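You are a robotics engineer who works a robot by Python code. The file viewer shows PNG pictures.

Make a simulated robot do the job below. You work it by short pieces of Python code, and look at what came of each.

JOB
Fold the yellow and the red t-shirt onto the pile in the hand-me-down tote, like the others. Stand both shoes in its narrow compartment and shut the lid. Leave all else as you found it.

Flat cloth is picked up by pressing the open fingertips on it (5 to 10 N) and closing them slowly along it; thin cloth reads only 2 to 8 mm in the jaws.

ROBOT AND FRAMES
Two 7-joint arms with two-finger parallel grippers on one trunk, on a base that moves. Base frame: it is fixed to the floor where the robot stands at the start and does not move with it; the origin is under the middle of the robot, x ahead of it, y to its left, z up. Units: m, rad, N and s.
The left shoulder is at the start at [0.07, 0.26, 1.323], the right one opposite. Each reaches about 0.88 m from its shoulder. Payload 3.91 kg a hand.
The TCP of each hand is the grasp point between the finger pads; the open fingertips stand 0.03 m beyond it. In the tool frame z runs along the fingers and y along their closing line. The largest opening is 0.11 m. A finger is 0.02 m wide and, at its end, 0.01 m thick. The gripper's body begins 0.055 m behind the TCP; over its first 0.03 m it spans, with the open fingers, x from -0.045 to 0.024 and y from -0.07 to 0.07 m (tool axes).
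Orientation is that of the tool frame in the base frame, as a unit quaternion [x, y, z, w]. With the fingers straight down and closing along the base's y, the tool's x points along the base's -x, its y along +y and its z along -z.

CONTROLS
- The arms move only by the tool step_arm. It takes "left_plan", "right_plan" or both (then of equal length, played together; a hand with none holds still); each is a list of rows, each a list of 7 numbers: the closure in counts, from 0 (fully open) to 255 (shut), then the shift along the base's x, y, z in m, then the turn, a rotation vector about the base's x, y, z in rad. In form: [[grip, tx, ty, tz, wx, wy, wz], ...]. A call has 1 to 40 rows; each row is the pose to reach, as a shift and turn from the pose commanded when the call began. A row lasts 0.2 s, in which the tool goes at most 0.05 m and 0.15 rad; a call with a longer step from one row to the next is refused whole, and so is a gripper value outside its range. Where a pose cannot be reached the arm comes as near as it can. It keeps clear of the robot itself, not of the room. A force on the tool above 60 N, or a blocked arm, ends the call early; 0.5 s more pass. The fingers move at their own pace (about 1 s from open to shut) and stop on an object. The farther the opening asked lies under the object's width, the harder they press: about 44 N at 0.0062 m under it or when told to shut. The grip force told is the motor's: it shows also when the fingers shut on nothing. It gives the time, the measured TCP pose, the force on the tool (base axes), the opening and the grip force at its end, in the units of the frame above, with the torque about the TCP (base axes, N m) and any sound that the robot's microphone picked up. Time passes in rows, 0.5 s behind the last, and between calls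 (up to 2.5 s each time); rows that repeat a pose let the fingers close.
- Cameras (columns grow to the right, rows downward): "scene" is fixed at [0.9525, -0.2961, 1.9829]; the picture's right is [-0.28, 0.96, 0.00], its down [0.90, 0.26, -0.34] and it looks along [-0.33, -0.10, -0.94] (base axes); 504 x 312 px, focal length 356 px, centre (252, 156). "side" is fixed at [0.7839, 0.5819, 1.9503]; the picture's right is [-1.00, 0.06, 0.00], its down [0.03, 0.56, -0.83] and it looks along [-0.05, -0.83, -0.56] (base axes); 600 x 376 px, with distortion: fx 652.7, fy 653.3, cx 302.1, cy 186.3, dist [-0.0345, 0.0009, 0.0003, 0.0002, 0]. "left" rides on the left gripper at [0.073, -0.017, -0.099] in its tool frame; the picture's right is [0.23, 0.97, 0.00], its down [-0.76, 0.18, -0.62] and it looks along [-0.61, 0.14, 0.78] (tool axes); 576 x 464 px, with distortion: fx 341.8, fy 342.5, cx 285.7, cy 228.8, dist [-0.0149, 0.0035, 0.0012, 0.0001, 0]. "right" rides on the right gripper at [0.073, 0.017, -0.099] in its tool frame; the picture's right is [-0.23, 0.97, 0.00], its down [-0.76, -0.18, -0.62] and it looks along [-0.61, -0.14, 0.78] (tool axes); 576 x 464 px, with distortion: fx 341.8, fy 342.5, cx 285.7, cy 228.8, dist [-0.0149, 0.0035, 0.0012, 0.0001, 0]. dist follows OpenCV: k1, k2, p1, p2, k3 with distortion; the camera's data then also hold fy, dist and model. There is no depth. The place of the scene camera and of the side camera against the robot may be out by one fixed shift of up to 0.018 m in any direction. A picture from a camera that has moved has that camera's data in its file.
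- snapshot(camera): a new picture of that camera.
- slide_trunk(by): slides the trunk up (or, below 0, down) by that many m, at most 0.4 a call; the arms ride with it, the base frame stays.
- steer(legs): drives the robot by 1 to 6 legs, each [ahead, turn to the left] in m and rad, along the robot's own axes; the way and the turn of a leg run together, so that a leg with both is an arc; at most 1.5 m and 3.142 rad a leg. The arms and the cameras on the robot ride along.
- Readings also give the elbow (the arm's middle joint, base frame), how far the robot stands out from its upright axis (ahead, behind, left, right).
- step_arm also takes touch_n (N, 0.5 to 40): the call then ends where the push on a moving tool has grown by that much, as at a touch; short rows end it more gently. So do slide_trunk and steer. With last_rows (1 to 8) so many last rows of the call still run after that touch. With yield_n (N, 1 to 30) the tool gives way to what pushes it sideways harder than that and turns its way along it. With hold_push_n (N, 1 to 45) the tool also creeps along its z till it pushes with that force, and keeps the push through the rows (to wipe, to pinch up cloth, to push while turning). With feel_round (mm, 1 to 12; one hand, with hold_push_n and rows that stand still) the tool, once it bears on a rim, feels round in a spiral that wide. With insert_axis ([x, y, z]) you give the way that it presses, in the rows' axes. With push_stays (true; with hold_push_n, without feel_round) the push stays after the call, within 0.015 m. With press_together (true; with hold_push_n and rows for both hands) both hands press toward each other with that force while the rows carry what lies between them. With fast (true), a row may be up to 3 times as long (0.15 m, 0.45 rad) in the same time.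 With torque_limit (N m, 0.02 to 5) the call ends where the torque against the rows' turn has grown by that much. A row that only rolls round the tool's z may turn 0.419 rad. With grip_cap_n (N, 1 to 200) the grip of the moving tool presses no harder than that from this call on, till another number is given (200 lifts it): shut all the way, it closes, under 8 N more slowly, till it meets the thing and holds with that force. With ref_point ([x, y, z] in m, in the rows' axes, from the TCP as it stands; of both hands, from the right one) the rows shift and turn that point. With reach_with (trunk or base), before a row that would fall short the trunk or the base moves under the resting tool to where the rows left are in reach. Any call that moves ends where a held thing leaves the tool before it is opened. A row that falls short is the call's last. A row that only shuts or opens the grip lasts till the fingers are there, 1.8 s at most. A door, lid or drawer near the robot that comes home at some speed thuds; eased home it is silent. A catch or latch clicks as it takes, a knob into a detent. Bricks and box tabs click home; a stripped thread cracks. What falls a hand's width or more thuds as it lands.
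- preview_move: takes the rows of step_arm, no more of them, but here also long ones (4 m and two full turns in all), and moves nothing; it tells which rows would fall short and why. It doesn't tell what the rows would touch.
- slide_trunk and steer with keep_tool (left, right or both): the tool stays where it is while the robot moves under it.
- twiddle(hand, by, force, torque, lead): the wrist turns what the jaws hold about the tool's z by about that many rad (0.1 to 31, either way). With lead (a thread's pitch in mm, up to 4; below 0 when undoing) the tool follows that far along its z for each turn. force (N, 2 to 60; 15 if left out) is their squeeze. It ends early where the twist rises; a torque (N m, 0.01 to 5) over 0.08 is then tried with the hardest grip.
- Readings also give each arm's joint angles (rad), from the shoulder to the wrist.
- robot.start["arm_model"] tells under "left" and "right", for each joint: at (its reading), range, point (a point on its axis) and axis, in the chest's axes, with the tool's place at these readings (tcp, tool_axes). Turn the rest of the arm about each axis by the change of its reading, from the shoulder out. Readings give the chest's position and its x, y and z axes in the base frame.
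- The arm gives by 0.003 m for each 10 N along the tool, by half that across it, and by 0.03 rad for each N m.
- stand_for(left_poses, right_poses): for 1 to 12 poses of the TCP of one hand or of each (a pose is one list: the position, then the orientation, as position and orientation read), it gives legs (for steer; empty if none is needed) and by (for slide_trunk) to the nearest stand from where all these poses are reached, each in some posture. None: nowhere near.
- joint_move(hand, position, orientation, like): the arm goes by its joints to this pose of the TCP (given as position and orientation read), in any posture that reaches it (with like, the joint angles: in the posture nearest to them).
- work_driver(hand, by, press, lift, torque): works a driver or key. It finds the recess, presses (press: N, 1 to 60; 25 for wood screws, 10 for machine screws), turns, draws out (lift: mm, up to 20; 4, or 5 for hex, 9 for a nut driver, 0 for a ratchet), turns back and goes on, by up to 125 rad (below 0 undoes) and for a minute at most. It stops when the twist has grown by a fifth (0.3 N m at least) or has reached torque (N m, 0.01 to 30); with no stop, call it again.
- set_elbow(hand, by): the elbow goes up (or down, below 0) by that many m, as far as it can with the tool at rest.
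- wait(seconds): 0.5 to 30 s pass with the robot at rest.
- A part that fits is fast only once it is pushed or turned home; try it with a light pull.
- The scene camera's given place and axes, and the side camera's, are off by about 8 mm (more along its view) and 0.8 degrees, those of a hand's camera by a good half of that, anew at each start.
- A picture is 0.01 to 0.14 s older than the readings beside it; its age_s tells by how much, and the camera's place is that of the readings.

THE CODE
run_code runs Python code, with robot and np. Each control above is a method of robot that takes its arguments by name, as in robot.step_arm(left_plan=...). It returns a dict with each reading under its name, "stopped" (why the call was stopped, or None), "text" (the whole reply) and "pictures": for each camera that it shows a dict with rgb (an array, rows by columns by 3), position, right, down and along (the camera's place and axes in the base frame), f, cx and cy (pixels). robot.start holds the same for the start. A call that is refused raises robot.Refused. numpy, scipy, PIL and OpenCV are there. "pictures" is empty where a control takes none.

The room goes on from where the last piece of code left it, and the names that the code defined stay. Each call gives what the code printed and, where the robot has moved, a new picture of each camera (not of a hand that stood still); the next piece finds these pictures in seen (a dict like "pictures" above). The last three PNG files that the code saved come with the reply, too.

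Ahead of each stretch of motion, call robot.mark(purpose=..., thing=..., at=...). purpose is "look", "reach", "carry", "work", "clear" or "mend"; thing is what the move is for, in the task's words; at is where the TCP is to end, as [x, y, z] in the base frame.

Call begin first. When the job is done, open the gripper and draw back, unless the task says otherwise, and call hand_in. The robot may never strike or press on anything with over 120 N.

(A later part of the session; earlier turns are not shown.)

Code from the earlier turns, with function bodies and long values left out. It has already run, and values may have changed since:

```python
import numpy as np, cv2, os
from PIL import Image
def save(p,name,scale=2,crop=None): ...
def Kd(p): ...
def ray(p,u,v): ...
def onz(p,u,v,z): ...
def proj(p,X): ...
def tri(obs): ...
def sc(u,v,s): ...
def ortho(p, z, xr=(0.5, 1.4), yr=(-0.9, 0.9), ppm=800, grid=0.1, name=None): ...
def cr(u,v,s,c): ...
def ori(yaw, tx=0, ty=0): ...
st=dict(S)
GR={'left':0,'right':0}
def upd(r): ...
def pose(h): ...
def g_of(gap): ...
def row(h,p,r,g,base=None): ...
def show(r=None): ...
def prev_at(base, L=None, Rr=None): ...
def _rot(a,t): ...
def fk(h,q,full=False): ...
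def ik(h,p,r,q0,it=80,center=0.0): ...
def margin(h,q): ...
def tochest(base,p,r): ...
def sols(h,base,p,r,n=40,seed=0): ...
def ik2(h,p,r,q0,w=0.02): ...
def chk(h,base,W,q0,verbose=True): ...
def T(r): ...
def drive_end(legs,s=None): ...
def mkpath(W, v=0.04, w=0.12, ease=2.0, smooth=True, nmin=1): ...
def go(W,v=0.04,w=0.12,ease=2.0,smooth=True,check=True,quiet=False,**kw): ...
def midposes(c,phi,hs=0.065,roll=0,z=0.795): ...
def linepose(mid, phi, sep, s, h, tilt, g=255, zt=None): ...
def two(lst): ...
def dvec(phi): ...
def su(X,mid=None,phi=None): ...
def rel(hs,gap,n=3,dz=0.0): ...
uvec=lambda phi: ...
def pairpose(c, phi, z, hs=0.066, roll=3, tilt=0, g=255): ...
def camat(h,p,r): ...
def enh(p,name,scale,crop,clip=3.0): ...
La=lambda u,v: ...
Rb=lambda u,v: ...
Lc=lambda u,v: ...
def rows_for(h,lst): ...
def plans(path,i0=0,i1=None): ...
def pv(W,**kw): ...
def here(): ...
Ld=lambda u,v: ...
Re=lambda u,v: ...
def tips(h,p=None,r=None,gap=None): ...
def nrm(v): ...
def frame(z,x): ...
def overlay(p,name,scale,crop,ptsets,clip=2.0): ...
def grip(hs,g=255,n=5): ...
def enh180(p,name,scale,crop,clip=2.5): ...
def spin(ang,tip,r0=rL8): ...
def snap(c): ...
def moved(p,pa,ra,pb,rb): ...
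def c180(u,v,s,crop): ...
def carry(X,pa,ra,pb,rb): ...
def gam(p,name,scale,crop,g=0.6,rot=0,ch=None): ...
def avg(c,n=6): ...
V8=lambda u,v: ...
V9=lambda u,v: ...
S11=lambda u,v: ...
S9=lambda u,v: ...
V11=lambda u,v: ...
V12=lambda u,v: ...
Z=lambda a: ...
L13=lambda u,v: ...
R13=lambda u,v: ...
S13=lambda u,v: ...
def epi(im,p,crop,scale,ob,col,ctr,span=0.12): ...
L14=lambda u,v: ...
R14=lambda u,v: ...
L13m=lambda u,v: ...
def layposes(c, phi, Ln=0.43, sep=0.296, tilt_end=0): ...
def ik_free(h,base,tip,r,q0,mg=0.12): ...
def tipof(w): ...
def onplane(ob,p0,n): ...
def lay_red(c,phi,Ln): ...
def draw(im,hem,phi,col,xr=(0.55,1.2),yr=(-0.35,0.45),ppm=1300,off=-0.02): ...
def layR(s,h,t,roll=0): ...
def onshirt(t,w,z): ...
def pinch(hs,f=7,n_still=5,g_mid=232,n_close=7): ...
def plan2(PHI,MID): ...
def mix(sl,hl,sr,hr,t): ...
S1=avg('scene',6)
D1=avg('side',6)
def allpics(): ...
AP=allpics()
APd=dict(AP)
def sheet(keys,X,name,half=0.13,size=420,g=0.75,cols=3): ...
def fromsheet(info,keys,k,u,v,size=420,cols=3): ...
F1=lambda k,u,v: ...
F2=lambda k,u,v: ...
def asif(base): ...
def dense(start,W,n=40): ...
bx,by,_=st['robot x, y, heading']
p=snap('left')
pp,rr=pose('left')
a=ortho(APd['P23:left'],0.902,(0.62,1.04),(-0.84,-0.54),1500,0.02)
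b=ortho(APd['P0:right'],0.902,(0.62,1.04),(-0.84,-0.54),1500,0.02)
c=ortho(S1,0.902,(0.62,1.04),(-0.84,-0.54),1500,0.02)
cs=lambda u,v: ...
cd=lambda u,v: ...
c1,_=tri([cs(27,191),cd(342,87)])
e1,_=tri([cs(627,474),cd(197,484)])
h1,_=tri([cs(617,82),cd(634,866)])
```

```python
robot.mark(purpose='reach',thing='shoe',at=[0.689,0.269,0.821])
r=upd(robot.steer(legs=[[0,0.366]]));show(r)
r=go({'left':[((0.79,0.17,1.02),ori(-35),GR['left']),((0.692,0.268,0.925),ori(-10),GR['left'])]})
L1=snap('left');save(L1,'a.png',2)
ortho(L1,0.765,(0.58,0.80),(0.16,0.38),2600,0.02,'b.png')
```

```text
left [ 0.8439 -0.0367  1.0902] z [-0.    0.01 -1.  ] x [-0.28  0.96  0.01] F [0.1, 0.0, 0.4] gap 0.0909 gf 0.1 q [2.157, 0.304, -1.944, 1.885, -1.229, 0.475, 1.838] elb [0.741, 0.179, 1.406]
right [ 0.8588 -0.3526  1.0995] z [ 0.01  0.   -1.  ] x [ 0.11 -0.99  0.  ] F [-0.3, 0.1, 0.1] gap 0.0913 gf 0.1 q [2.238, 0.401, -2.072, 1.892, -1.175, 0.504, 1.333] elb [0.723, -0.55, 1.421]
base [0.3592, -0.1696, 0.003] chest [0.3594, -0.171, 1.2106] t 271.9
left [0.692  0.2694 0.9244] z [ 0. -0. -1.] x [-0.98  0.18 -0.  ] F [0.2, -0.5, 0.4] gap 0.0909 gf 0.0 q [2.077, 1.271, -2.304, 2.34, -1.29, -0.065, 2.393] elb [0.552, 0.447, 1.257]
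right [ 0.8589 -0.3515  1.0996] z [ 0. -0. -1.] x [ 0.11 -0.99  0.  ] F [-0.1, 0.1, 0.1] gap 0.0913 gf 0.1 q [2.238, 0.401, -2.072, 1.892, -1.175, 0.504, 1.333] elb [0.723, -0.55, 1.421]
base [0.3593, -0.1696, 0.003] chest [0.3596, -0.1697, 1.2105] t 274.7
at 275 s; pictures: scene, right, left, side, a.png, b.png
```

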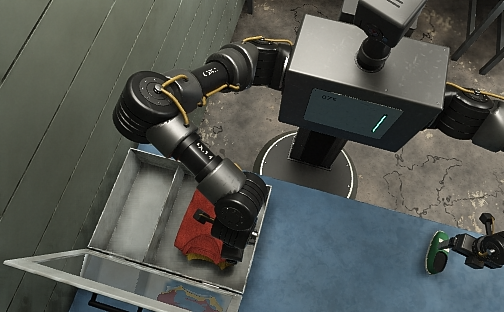

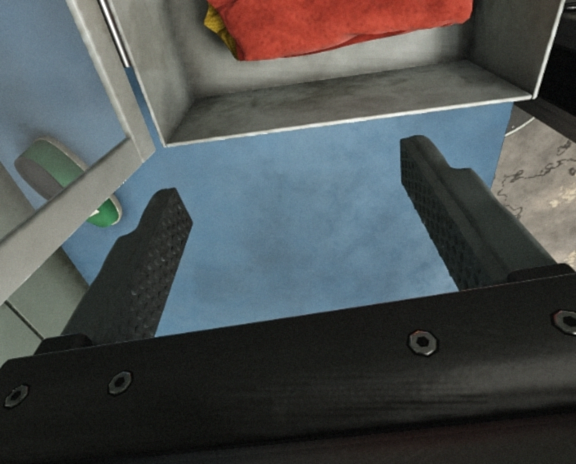

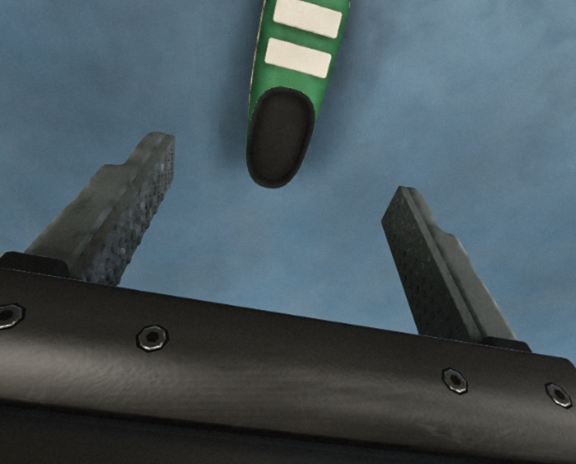

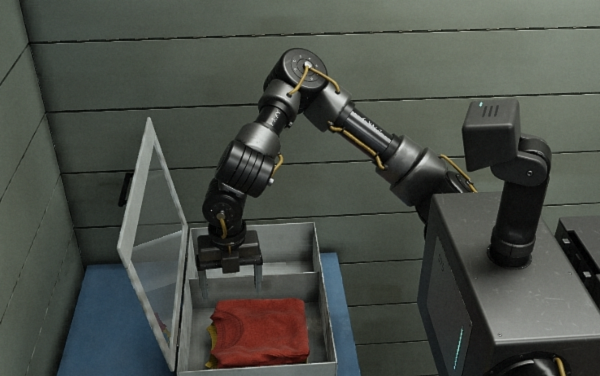

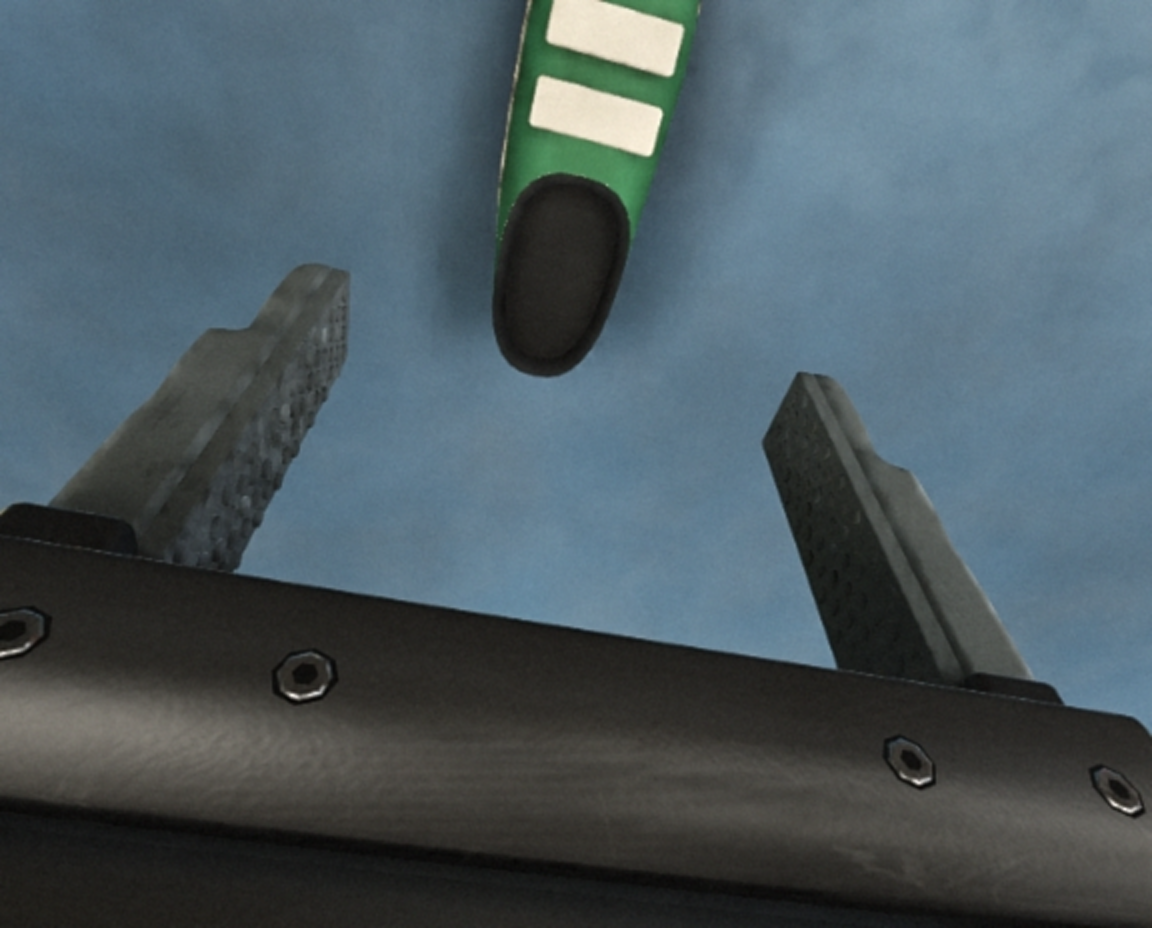

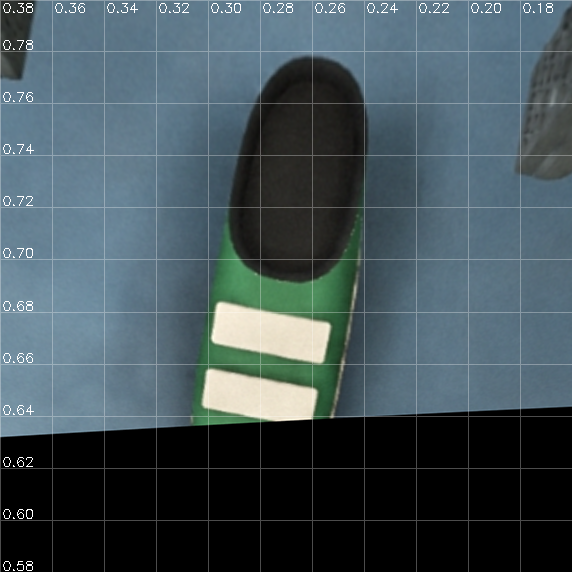

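```python
f=lambda u,v:(L1,)+cr(u,v,2,(0,0))
print(tri([f(595,115),F1('P1:left',1048,212),F1('P6:right',670,227)]))
print(tri([f(561,275),F1('P1:left',1125,235),F1('P6:right',591,237)]))
for nm,uv,z in (('stripe f',(615,35),0.811),('stripe r',(595,115),0.817),('open front',(573,174),0.823),('open rear',(545,377),0.822)):
    print(nm,onz(*f(*uv),z).round(4))
print('stripe ends',onz(*f(533,100),0.817).round(4),onz(*f(657,132),0.817).round(4))
print('tips proj',proj(L1,tips('left'))*2+0.5)
```

```text
(array([0.6636, 0.2737, 0.8156]), [0.0026, 0.0036, 0.0016])
(array([0.7108, 0.2656, 0.819 ]), [0.0036, 0.0042, 0.0014])
stripe f [0.642  0.2777 0.811 ]
stripe r [0.6606 0.2736 0.817 ]
open front [0.6749 0.2683 0.823 ]
open rear [0.7429 0.2623 0.822 ]
stripe ends [0.6578 0.2564 0.817 ] [0.664  0.2913 0.817 ]
tips proj [[359.57228052 266.18111503]
 [355.61473623 352.9187958 ]
 [787.67813617 358.34512986]
 [751.85113803 431.17409682]]
at 275 s; pictures: none, as the robot has not moved
```

```python
r=go({'left':[((0.686,0.2695,0.86),ori(-10),GR['left']),((0.686,0.2695,0.821),ori(-10),g_of(0.075))]},v=0.03)
r=upd(robot.step_arm(left_plan=[[255,0,0,0,0,0,0]],grip_cap_n=30));GR['left']=255;show(r);print(r['text'][-300:])
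G1=pose('left');L2=snap('left');save(L2,'a.png',2)
```

```text
left [0.6863 0.2695 0.821 ] z [-0.  0. -1.] x [-0.99  0.17  0.  ] F [0.6, -0.4, 0.6] gap 0.0749 gf 0.0 q [1.578, 1.241, -2.142, 2.183, -1.098, -0.311, 2.26] elb [0.573, 0.442, 1.196]
right [ 0.8586 -0.3513  1.0996] z [ 0. -0. -1.] x [ 0.11 -0.99  0.  ] F [-0.1, -0.1, 0.1] gap 0.0913 gf 0.1 q [2.231, 0.403, -2.066, 1.894, -1.18, 0.499, 1.333] elb [0.724, -0.551, 1.42]
base [0.3592, -0.1696, 0.003] chest [0.3594, -0.1695, 1.2119] t 276.5
left [0.6866 0.2691 0.822 ] z [-0.  0. -1.] x [-0.99  0.17  0.  ] F [0.1, -0.6, 0.1] gap 0.0371 gf 25.4 q [1.58, 1.241, -2.138, 2.183, -1.101, -0.307, 2.262] elb [0.573, 0.442, 1.197]
right [ 0.8586 -0.3513  1.0997] z [ 0. -0. -1.] x [ 0.11 -0.99  0.  ] F [-0.2, -0.1, 0.1] gap 0.0913 gf 0.1 q [2.231, 0.403, -2.066, 1.894, -1.18, 0.499, 1.333] elb [0.724, -0.55, 1.42]
base [0.3592, -0.1696, 0.003] chest [0.3594, -0.1696, 1.2119] t 278.4
allow a turn about the tool's z of: [5.236, -0.698]
trunk travel left (down, up): [-0.721, 0.219]
robot x, y, heading: [0.3592, -0.1696, 0.003]
stands out: [0.56, 0.28, 0.69, 0.46]
chest position: [0.3594, -0.1696, 1.2119]
chest axes: [[1.0, 0.0064, -0.0001], [-0.0064, 1.0, 0.0], [0.0001, 0.0, 1.0]]
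at 278 s; pictures: scene, left, side, a.png
```

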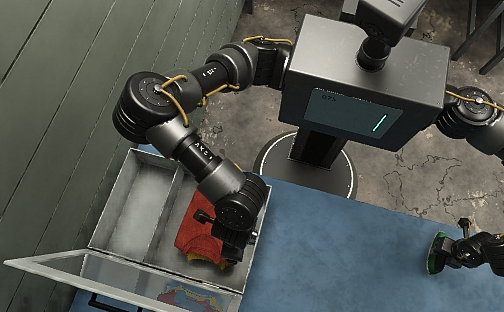

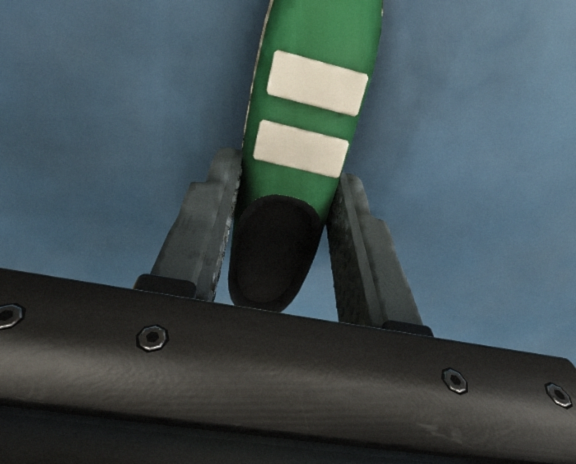

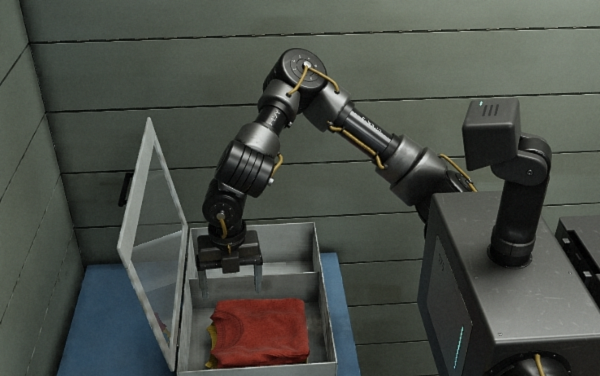

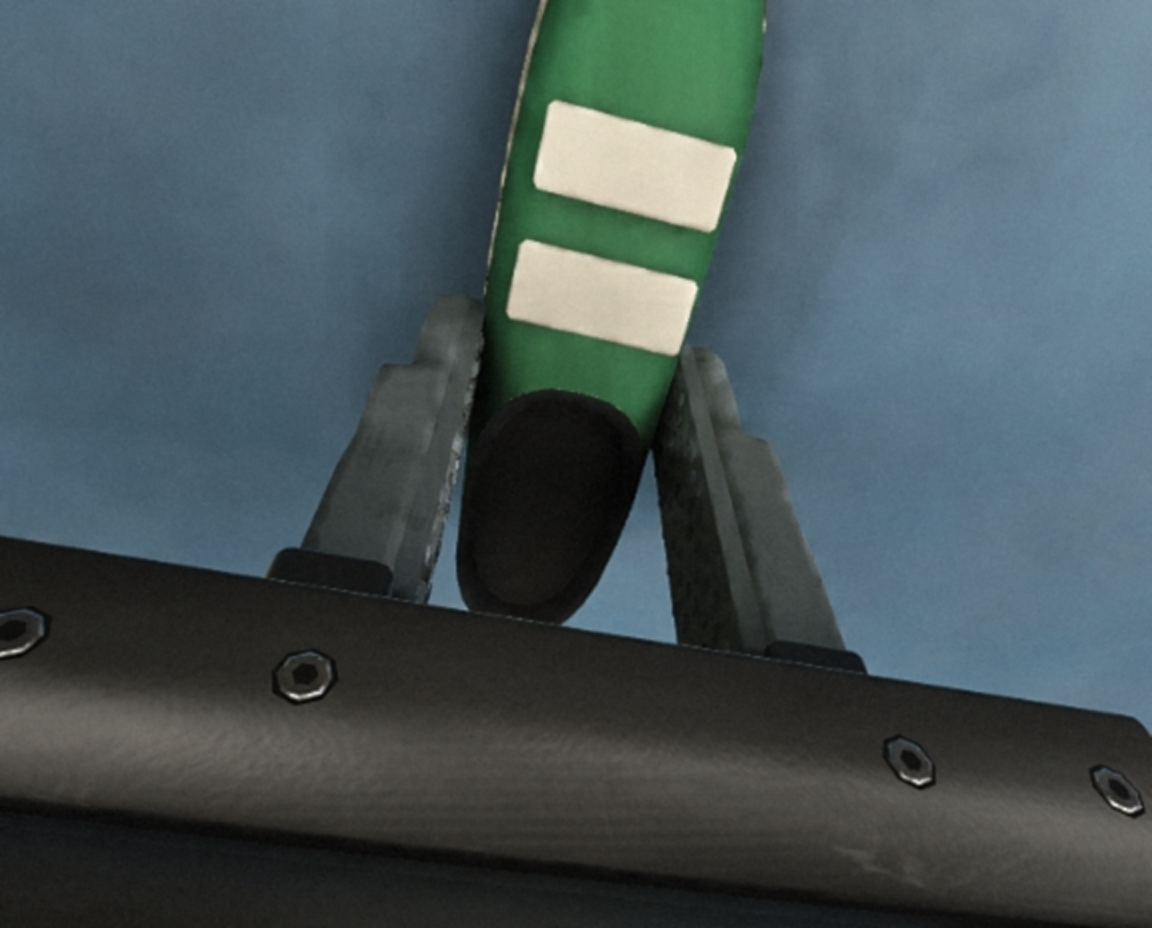

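```python
robot.mark(purpose='carry',thing='shoe',at=[0.905,-0.69,0.826])
r=go({'left':[((0.70,0.262,0.90),ori(-10),255),((0.77,0.18,0.98),ori(-10),255),((0.84,0.06,1.0),ori(-10),255)]})
L3=snap('left');save(L3,'a.png',1.5)
bx,by,_=st['robot x, y, heading']
for hd in (-70,-73,-76):
    b=(bx,by,hd);s0=asif(b)['left']
    W,ks=dense(s0,[((0.84,-0.66,1.0),ori(-45)),((0.905,-0.69,0.98),ori(-13)),((0.905,-0.69,0.82),ori(-13))],30)
    print(hd,s0[0].round(2),ks,prev_at(b,W)['text'][:250])
```

```text
left [0.84  0.06  0.999] z [ 0.  0. -1.] x [-0.98  0.17 -0.  ] F [0.4, -0.3, -0.7] gap 0.0371 gf 26.2 q [1.974, 0.548, -1.997, 2.007, -1.243, 0.22, 2.812] elb [0.742, 0.266, 1.332]
right [ 0.8587 -0.3511  1.0997] z [ 0. -0. -1.] x [ 0.11 -0.99  0.  ] F [-0.2, 0.0, 0.0] gap 0.0913 gf 0.0 q [2.234, 0.401, -2.066, 1.892, -1.18, 0.503, 1.333] elb [0.724, -0.55, 1.42]
base [0.3592, -0.1696, 0.003] chest [0.3595, -0.1694, 1.2107] t 281.1
-70 [ 0.74 -0.54  1.  ] [11.1 21.3 30. ] every row is in reach
-73 [ 0.72 -0.56  1.  ] [11.7 21.6 30. ] every row is in reach
-76 [ 0.7  -0.58  1.  ] [12.3 21.8 30. ] left hand would fall short: row 22, 23, 24 (row 22: joint 5, 7 at its end (1 is at the shoulder); short by 0.003 m and 0.035 rad; another posture of the arm reaches the last pose; with reach_with the robot looks for a place from which the rows are in
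at 281 s; pictures: scene, left, side, a.png
```

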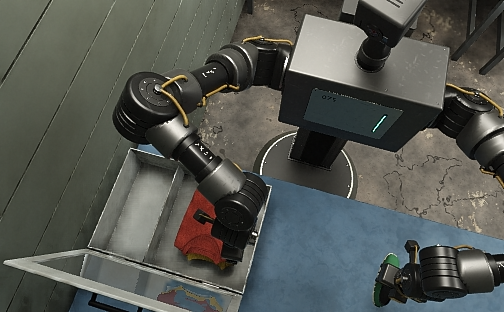

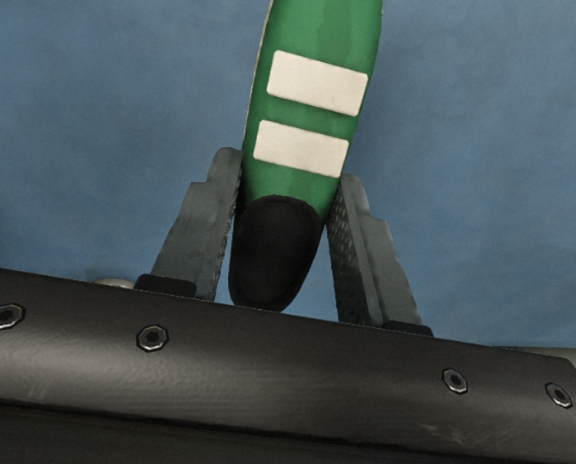

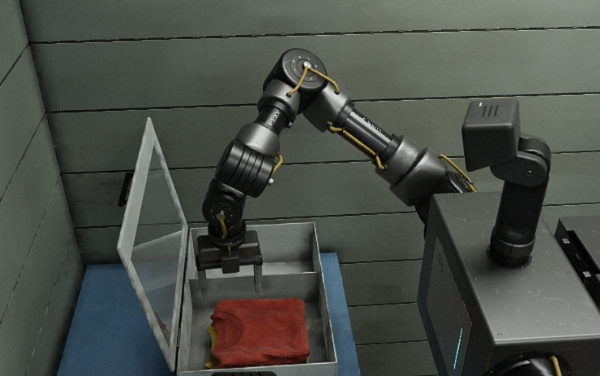

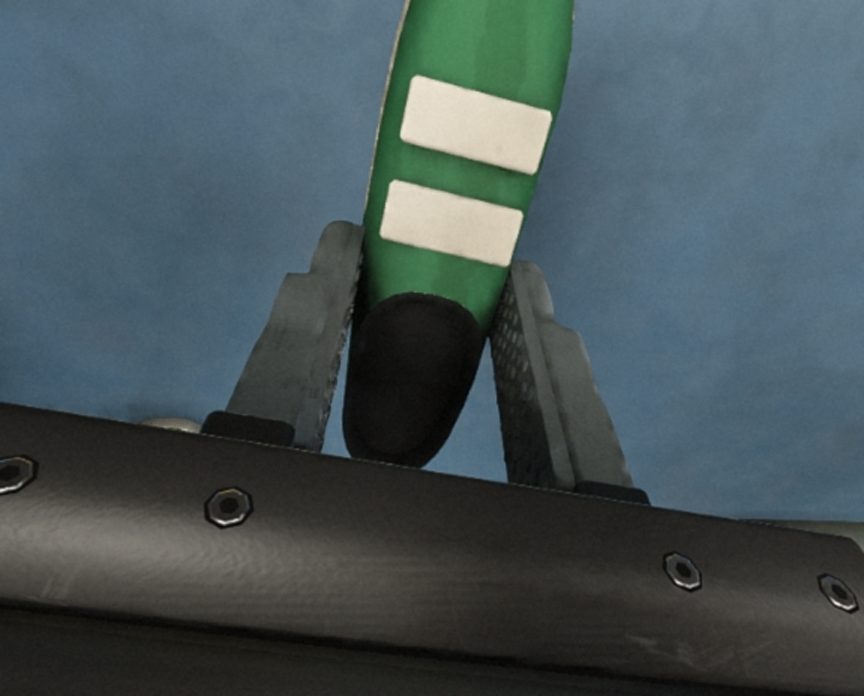

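```python
r=upd(robot.steer(legs=[[0,np.radians(-72)]]));show(r)
if not r['stopped']:
    L4=snap('left')
    r=go({'left':[((0.83,-0.655,1.0),ori(-47),255),((0.895,-0.69,0.985),ori(-14),255)]})
    L5=snap('left');save(L4,'a.png',1.6);save(L5,'b.png',1.6)
```

```text
left [ 0.7337 -0.5479  0.9995] z [-0.01 -0.   -1.  ] x [-0.16  0.99 -0.  ] F [-0.2, -0.1, -0.4] gap 0.0371 gf 25.3 q [1.972, 0.555, -1.993, 2.009, -1.239, 0.222, 2.808] elb [0.899, -0.386, 1.331]
right [ 0.3512 -0.7015  1.0993] z [ 0. -0. -1.] x [-0.9  -0.43  0.  ] F [-0.1, 0.1, 0.1] gap 0.0913 gf 0.0 q [2.232, 0.403, -2.065, 1.892, -1.182, 0.501, 1.332] elb [0.119, -0.639, 1.419]
base [0.3631, -0.1682, -1.232] chest [0.3592, -0.17, 1.2107] t 285.0
left [ 0.8944 -0.6911  0.9852] z [-0.  0. -1.] x [-0.97  0.25  0.  ] F [-0.3, -0.5, -0.7] gap 0.0371 gf 25.6 q [1.787, 0.337, -2.105, 0.822, -1.368, 0.463, 3.026] elb [0.843, -0.455, 1.273]
right [ 0.3515 -0.7016  1.0993] z [ 0. -0. -1.] x [-0.9  -0.43  0.  ] F [-0.1, 0.2, 0.1] gap 0.0913 gf 0.1 q [2.232, 0.403, -2.065, 1.892, -1.182, 0.503, 1.332] elb [0.119, -0.639, 1.419]
base [0.3631, -0.1682, -1.232] chest [0.3594, -0.17, 1.2101] t 288.6
at 289 s; pictures: scene, right, left, side, a.png, b.png
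```

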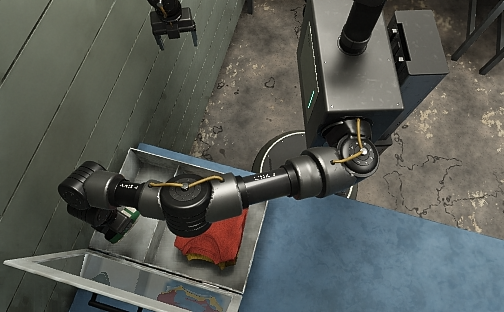

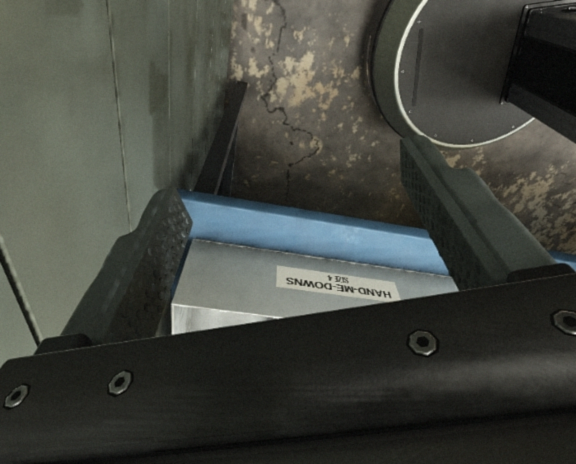

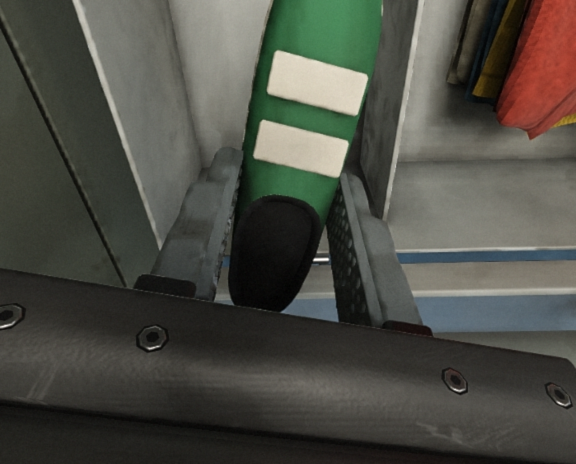

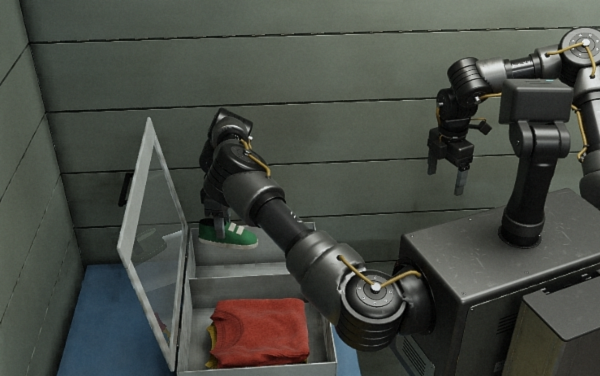

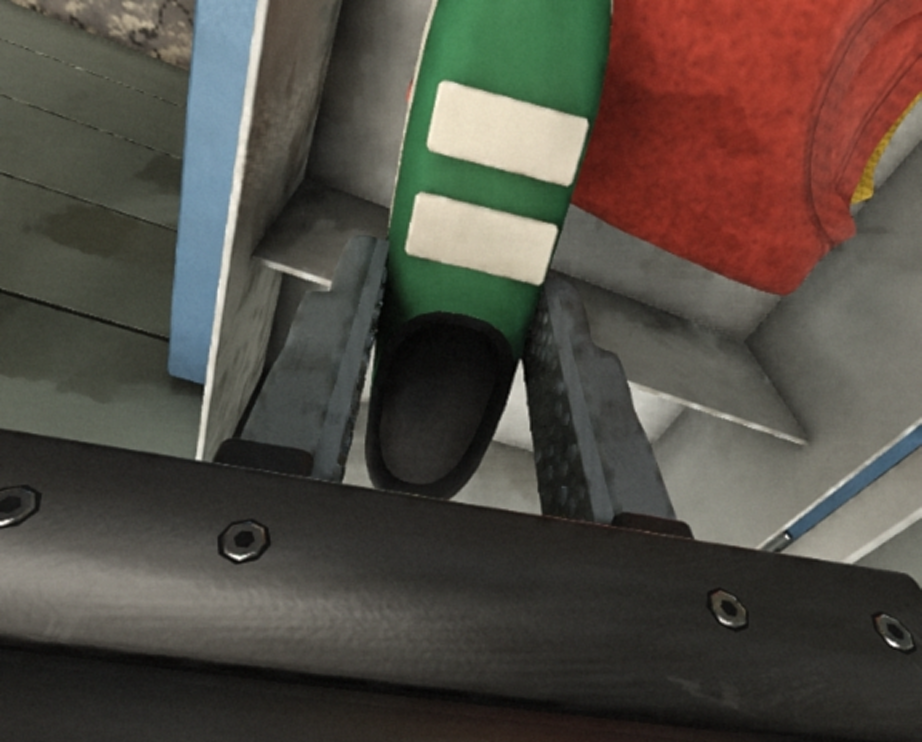

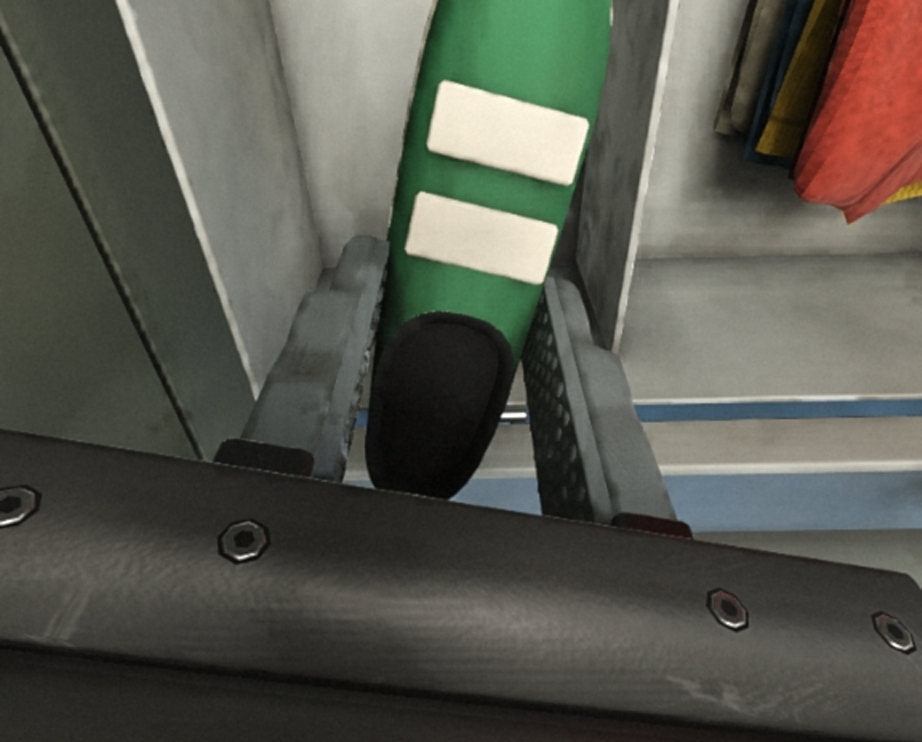

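```python
f4=lambda u,v:(L4,)+cr(u,v,1.6,(0,0)); f5=lambda u,v:(L5,)+cr(u,v,1.6,(0,0))
print('divider far top',tri([f4(806,443),f5(616,356)]))
for z in (0.898,0.902):
    print(z,'outer',[onz(*f5(*uv),z).round(3) for uv in ((128,10),(190,200),(252,395))])
    print('back',[onz(*f5(*uv),z).round(3) for uv in ((645,401),(915,398))],[onz(*f4(*uv),z).round(3) for uv in ((765,543),(915,424))])
    print('near',[onz(*f4(*uv),z).round(3) for uv in ((262,10),(230,230),(201,450))])
for z in (0.869,0.873):
    print('div',[onz(*f5(*uv),z).round(3) for uv in ((672,10),(640,200),(616,350))],[onz(*f4(*uv),z).round(3) for uv in ((258,260),(640,388),(806,443))])
print('floor back',[onz(*f5(*uv),0.765).round(3) for uv in ((640,259),(900,254))],'floor outer',[onz(*f5(*uv),0.765).round(3) for uv in ((275,20),(322,250))])
print(st["left joints allow a turn about the tool's z of"])
```

```text
divider far top (array([ 0.9806, -0.6165,  0.8768]), [0.0007, 0.0007])
0.898 outer [array([ 0.835, -0.785,  0.898]), array([ 0.891, -0.785,  0.898]), array([ 0.982, -0.786,  0.898])]
back [array([ 0.99 , -0.607,  0.898]), array([ 0.99 , -0.483,  0.898])] [array([ 0.999, -0.683,  0.898]), array([ 0.997, -0.571,  0.898])]
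near [array([ 0.656, -0.519,  0.898]), array([ 0.658, -0.597,  0.898]), array([ 0.661, -0.732,  0.898])]
0.902 outer [array([ 0.835, -0.782,  0.902]), array([ 0.89 , -0.783,  0.902]), array([ 0.979, -0.784,  0.902])]
back [array([ 0.986, -0.609,  0.902]), array([ 0.987, -0.487,  0.902])] [array([ 0.993, -0.679,  0.902]), array([ 0.991, -0.569,  0.902])]
near [array([ 0.657, -0.518,  0.902]), array([ 0.659, -0.595,  0.902]), array([ 0.662, -0.727,  0.902])]
div [array([ 0.841, -0.618,  0.869]), array([ 0.906, -0.617,  0.869]), array([ 0.982, -0.615,  0.869])] [array([ 0.665, -0.625,  0.869]), array([ 0.874, -0.623,  0.869]), array([ 0.991, -0.621,  0.869])]
div [array([ 0.841, -0.62 ,  0.873]), array([ 0.905, -0.618,  0.873]), array([ 0.979, -0.616,  0.873])] [array([ 0.666, -0.622,  0.873]), array([ 0.871, -0.621,  0.873]), array([ 0.986, -0.619,  0.873])]
floor back [array([ 0.987, -0.574,  0.765]), array([ 0.986, -0.406,  0.765])] floor outer [array([ 0.851, -0.781,  0.765]), array([ 0.977, -0.779,  0.765])]
[6.283, 0.0]
at 289 s; pictures: none, as the robot has not moved
```

```python
r=go({'left':[((0.907,-0.693,0.95),ori(-15),255),((0.907,-0.693,0.84),ori(-15),255)]},v=0.03)
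if not r['stopped']:
    p,q=pose('left')
    r=upd(robot.step_arm(left_plan=[row('left',(0.907,-0.693,z),ori(-15),255) for z in np.linspace(p[2],0.819,6)[1:]],touch_n=2.5));show(r)
L6=snap('left');save(L6,'a.png',1.6)
```

```text
left [ 0.9076 -0.6915  0.8399] z [ 0.   -0.01 -1.  ] x [-0.97  0.26 -0.  ] F [-0.1, -0.4, -0.7] gap 0.0371 gf 25.5 q [1.478, 0.272, -2.04, 0.527, -1.222, 0.372, 2.885] elb [0.822, -0.471, 1.164]
right [ 0.3517 -0.7015  1.0996] z [ 0. -0. -1.] x [-0.9  -0.43  0.  ] F [-0.1, 0.3, 0.0] gap 0.0913 gf 0.1 q [2.231, 0.403, -2.065, 1.892, -1.18, 0.499, 1.333] elb [0.119, -0.64, 1.42]
base [0.3631, -0.1682, -1.231] chest [0.3597, -0.1699, 1.2119] t 290.7
STOPPED stopped in row 4 (left hand): the force on the tool changed by as much as was asked; the commanded pose now lies on the row's line, as far along as the tool got
left [ 0.907  -0.6938  0.8304] z [-0.  0. -1.] x [-0.97  0.26  0.  ] F [0.2, -0.6, -0.2] gap 0.0371 gf 25.4 q [1.464, 0.227, -2.136, 0.459, -1.187, 0.469, 2.894] elb [0.808, -0.478, 1.155]
right [ 0.3519 -0.7016  1.0991] z [ 0. -0. -1.] x [-0.9  -0.43  0.  ] F [0.2, 0.0, -0.1] gap 0.0913 gf 0.0 q [2.232, 0.403, -2.065, 1.892, -1.182, 0.501, 1.332] elb [0.119, -0.639, 1.419]
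base [0.3631, -0.1682, -1.232] chest [0.3599, -0.1702, 1.2106] t 292.0
at 292 s; pictures: scene, left, side, a.png
```

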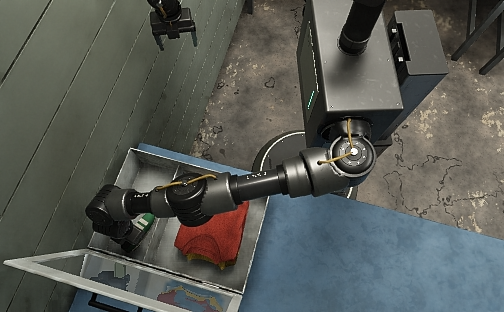

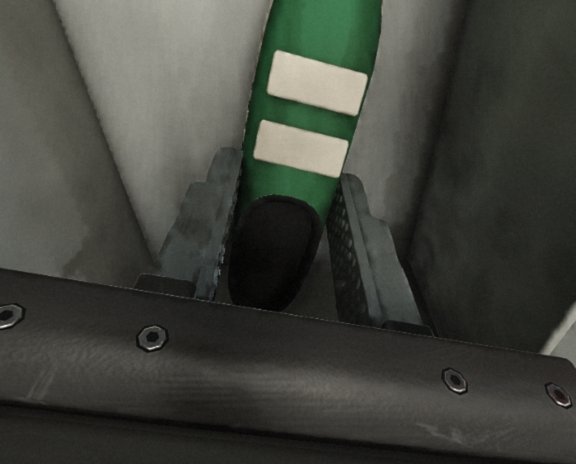

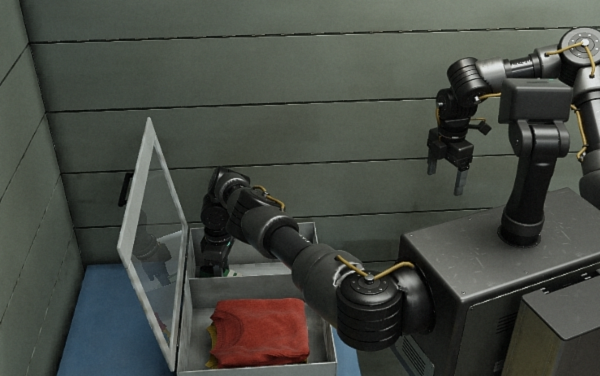

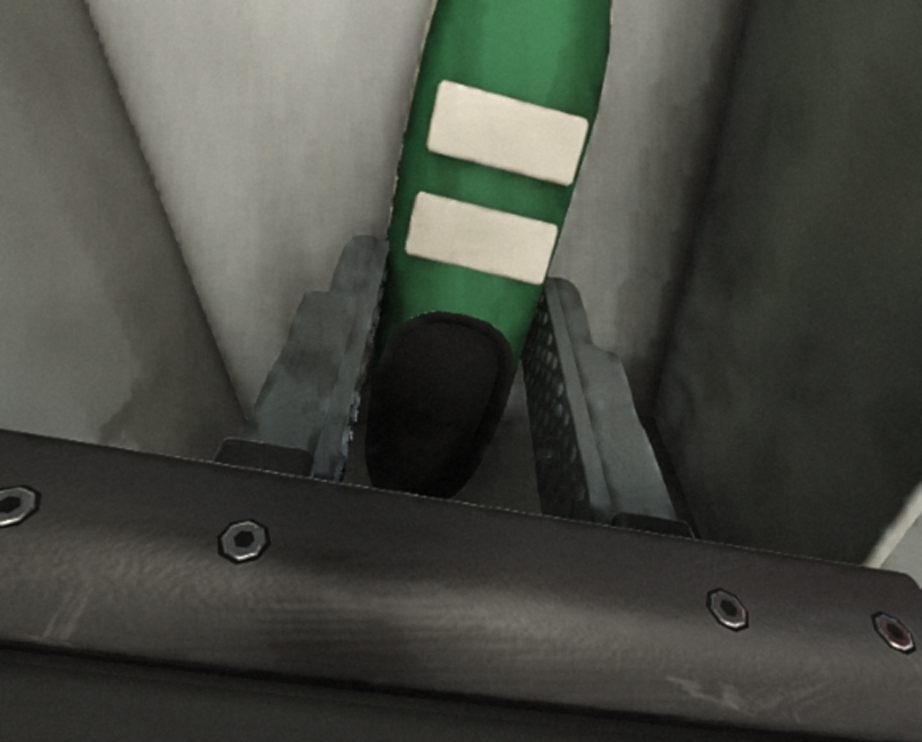

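```python
robot.mark(purpose='clear',thing='shoe',at=[0.9,-0.69,0.97])
r=rel(['left'],0.064,n=3,dz=-0.001)
p,q=pose('left')
r=go({'left':[((p[0],p[1],0.90),ori(-16),GR['left']),((0.895,-0.688,0.975),ori(-20),GR['left'])]},v=0.035)
L7=snap('left');save(L7,'a.png',1.6)
ortho(L7,0.77,(0.76,1.0),(-0.81,-0.59),2600,0.02,'b.png')
```

```text
left [ 0.8953 -0.6876  0.9752] z [ 0.    0.01 -1.  ] x [-0.94  0.34 -0.  ] F [-0.3, -0.5, 0.4] gap 0.0644 gf 0.0 q [1.749, 0.354, -2.025, 0.817, -1.403, 0.382, 2.906] elb [0.848, -0.454, 1.263]
right [ 0.3517 -0.7012  1.0993] z [ 0. -0. -1.] x [-0.9  -0.43  0.  ] F [-0.1, 0.3, 0.2] gap 0.0913 gf 0.0 q [2.231, 0.403, -2.066, 1.894, -1.18, 0.499, 1.332] elb [0.119, -0.64, 1.42]
base [0.3631, -0.1682, -1.231] chest [0.3597, -0.1698, 1.2116] t 295.3
at 295 s; pictures: scene, left, side, a.png, b.png
```

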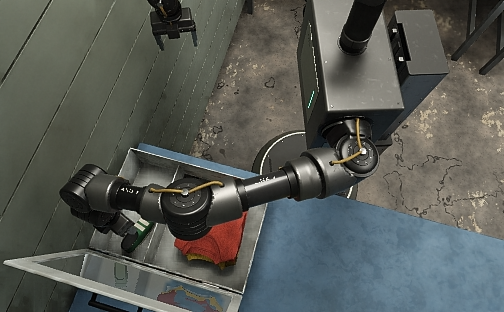

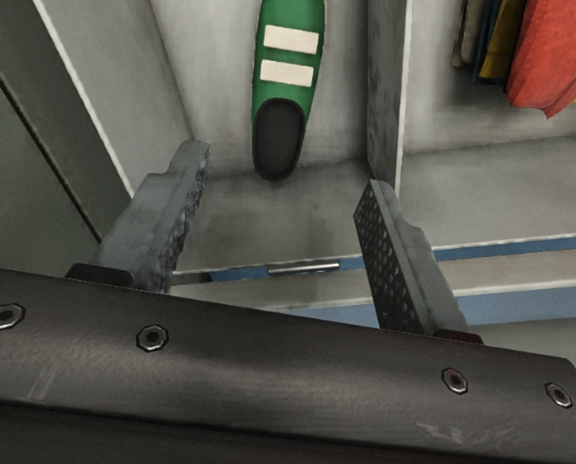

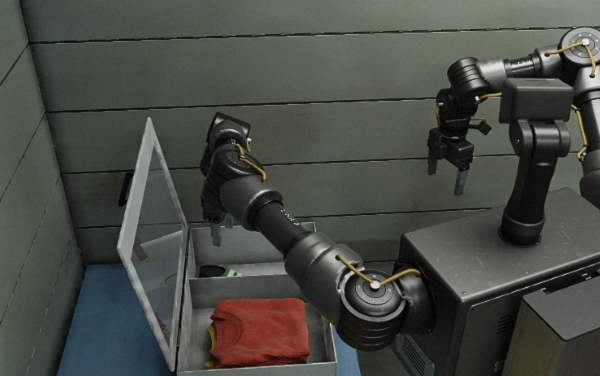

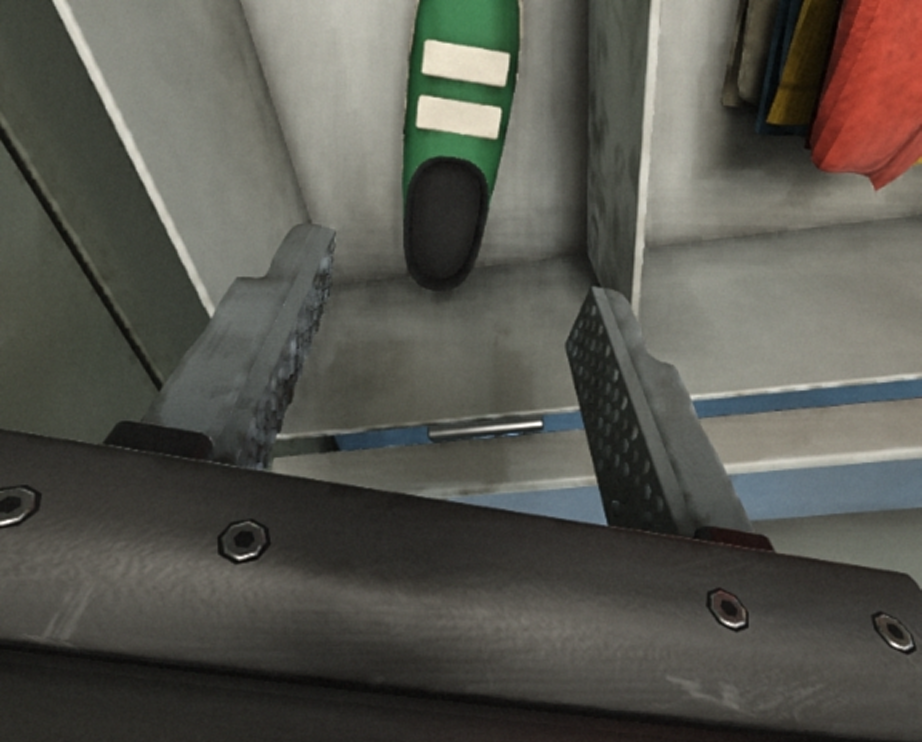

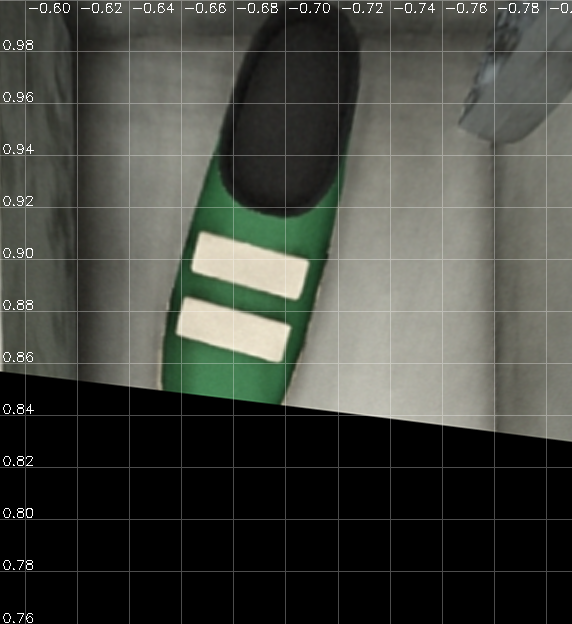

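```python
robot.mark(purpose='reach',thing='shoe',at=[1.184,-0.217,0.821])
g=g_of(0.08)
r=go({'left':[((0.84,-0.60,1.0),ori(-50),GR['left']),((0.77,-0.49,1.0),ori(-90),g)]})
bx,by,_=st['robot x, y, heading']
WS2=[((0.89,-0.22,1.0),ori(-75)),((1.02,-0.14,0.98),ori(-70)),((1.175,-0.205,0.925),ori(-70))]
for hd in (-48,-51,-54):
    b=(bx,by,hd);s0=asif(b)['left']
    W,ks=dense(s0,WS2+[((1.184,-0.217,0.821),ori(-70))],30)
    print(hd,s0[0].round(2),ks,prev_at(b,W)['text'][:250])
```

```text
left [ 0.7696 -0.4904  0.9998] z [-0. -0. -1.] x [-0.  1.  0.] F [0.0, -0.3, 0.3] gap 0.0803 gf 0.1 q [2.018, 0.723, -2.019, 2.187, -1.264, 0.19, 2.651] elb [0.937, -0.334, 1.329]
right [ 0.3517 -0.7011  1.0995] z [ 0. -0. -1.] x [-0.9  -0.43  0.  ] F [0.1, 0.1, 0.0] gap 0.0913 gf 0.0 q [2.232, 0.403, -2.065, 1.892, -1.182, 0.503, 1.332] elb [0.119, -0.639, 1.419]
base [0.3631, -0.1682, -1.232] chest [0.3597, -0.1697, 1.2104] t 298.7
-48 [ 0.86 -0.31  1.  ] [ 5.3 14.  24.  30. ] every row is in reach
-51 [ 0.85 -0.34  1.  ] [ 6.5 14.8 24.3 30. ] every row is in reach
-54 [ 0.84 -0.36  1.  ] [ 7.6 15.5 24.6 30. ] left hand would fall short: row 14, 15 (row 14: joint 3, 5 at its end (1 is at the shoulder); short by 0.021 m and 0.017 rad; another posture of the arm reaches the last pose; with reach_with the robot looks for a place from which the rows are in rea
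at 299 s; pictures: scene, left, side
```

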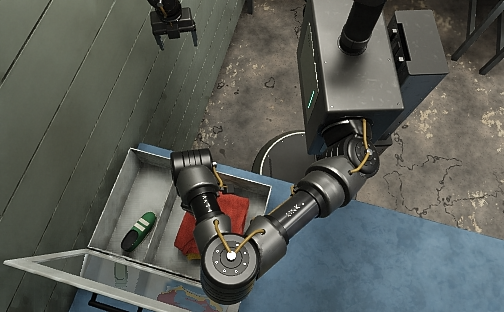

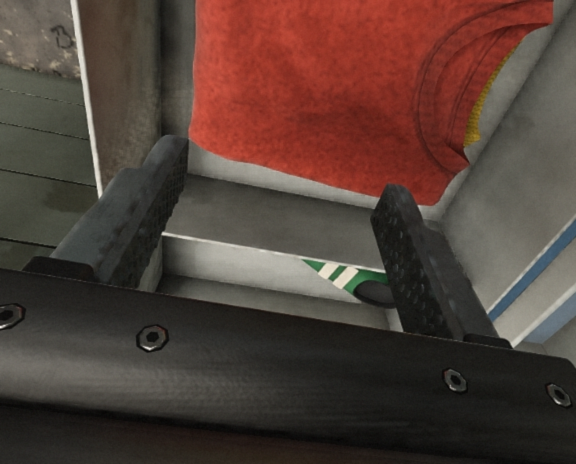

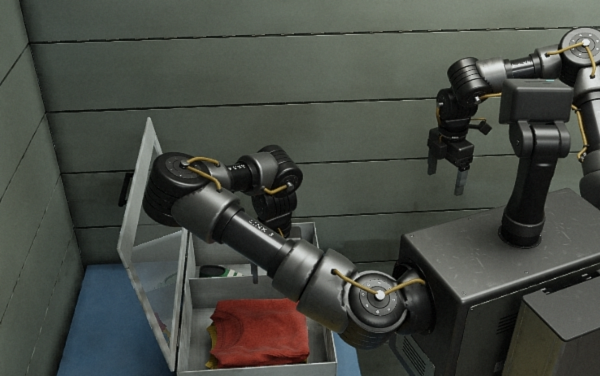

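```python
r=upd(robot.steer(legs=[[0,np.radians(21.5)]]));show(r)
if not r['stopped']:
    r=go({'left':[(p,q,GR['left']) for p,q in WS2]})
    L8=snap('left');save(L8,'a.png',2)
    ortho(L8,0.765,(1.08,1.32),(-0.33,-0.09),2400,0.02,'b.png')
```

```text
left [ 0.8586 -0.3197  0.9995] z [-0. -0. -1.] x [-0.36  0.93  0.  ] F [0.2, -0.2, 0.4] gap 0.0803 gf 0.2 q [2.016, 0.723, -2.018, 2.187, -1.264, 0.19, 2.651] elb [0.958, -0.114, 1.329]
right [ 0.5455 -0.6678  1.0999] z [ 0. -0. -1.] x [-0.68 -0.73  0.  ] F [-0.1, 0.2, 0.0] gap 0.0913 gf 0.0 q [2.232, 0.403, -2.065, 1.888, -1.183, 0.503, 1.33] elb [0.306, -0.694, 1.419]
base [0.36, -0.1704, -0.859] chest [0.3602, -0.1692, 1.2104] t 300.6
left [ 1.1746 -0.2047  0.9249] z [ 0. -0. -1.] x [-0.34  0.94 -0.  ] F [0.1, -0.4, 0.2] gap 0.0803 gf 0.0 q [1.808, 0.86, -2.304, 0.988, -1.178, 0.426, 1.365] elb [0.979, -0.073, 1.253]
right [ 0.5448 -0.6681  1.0998] z [ 0.   -0.01 -1.  ] x [-0.68 -0.73  0.  ] F [-0.2, 0.2, 0.0] gap 0.0913 gf 0.0 q [2.231, 0.403, -2.065, 1.89, -1.182, 0.501, 1.33] elb [0.306, -0.694, 1.42]
base [0.36, -0.1704, -0.859] chest [0.3595, -0.1695, 1.2112] t 303.7
at 304 s; pictures: scene, right, left, side, a.png, b.png
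```

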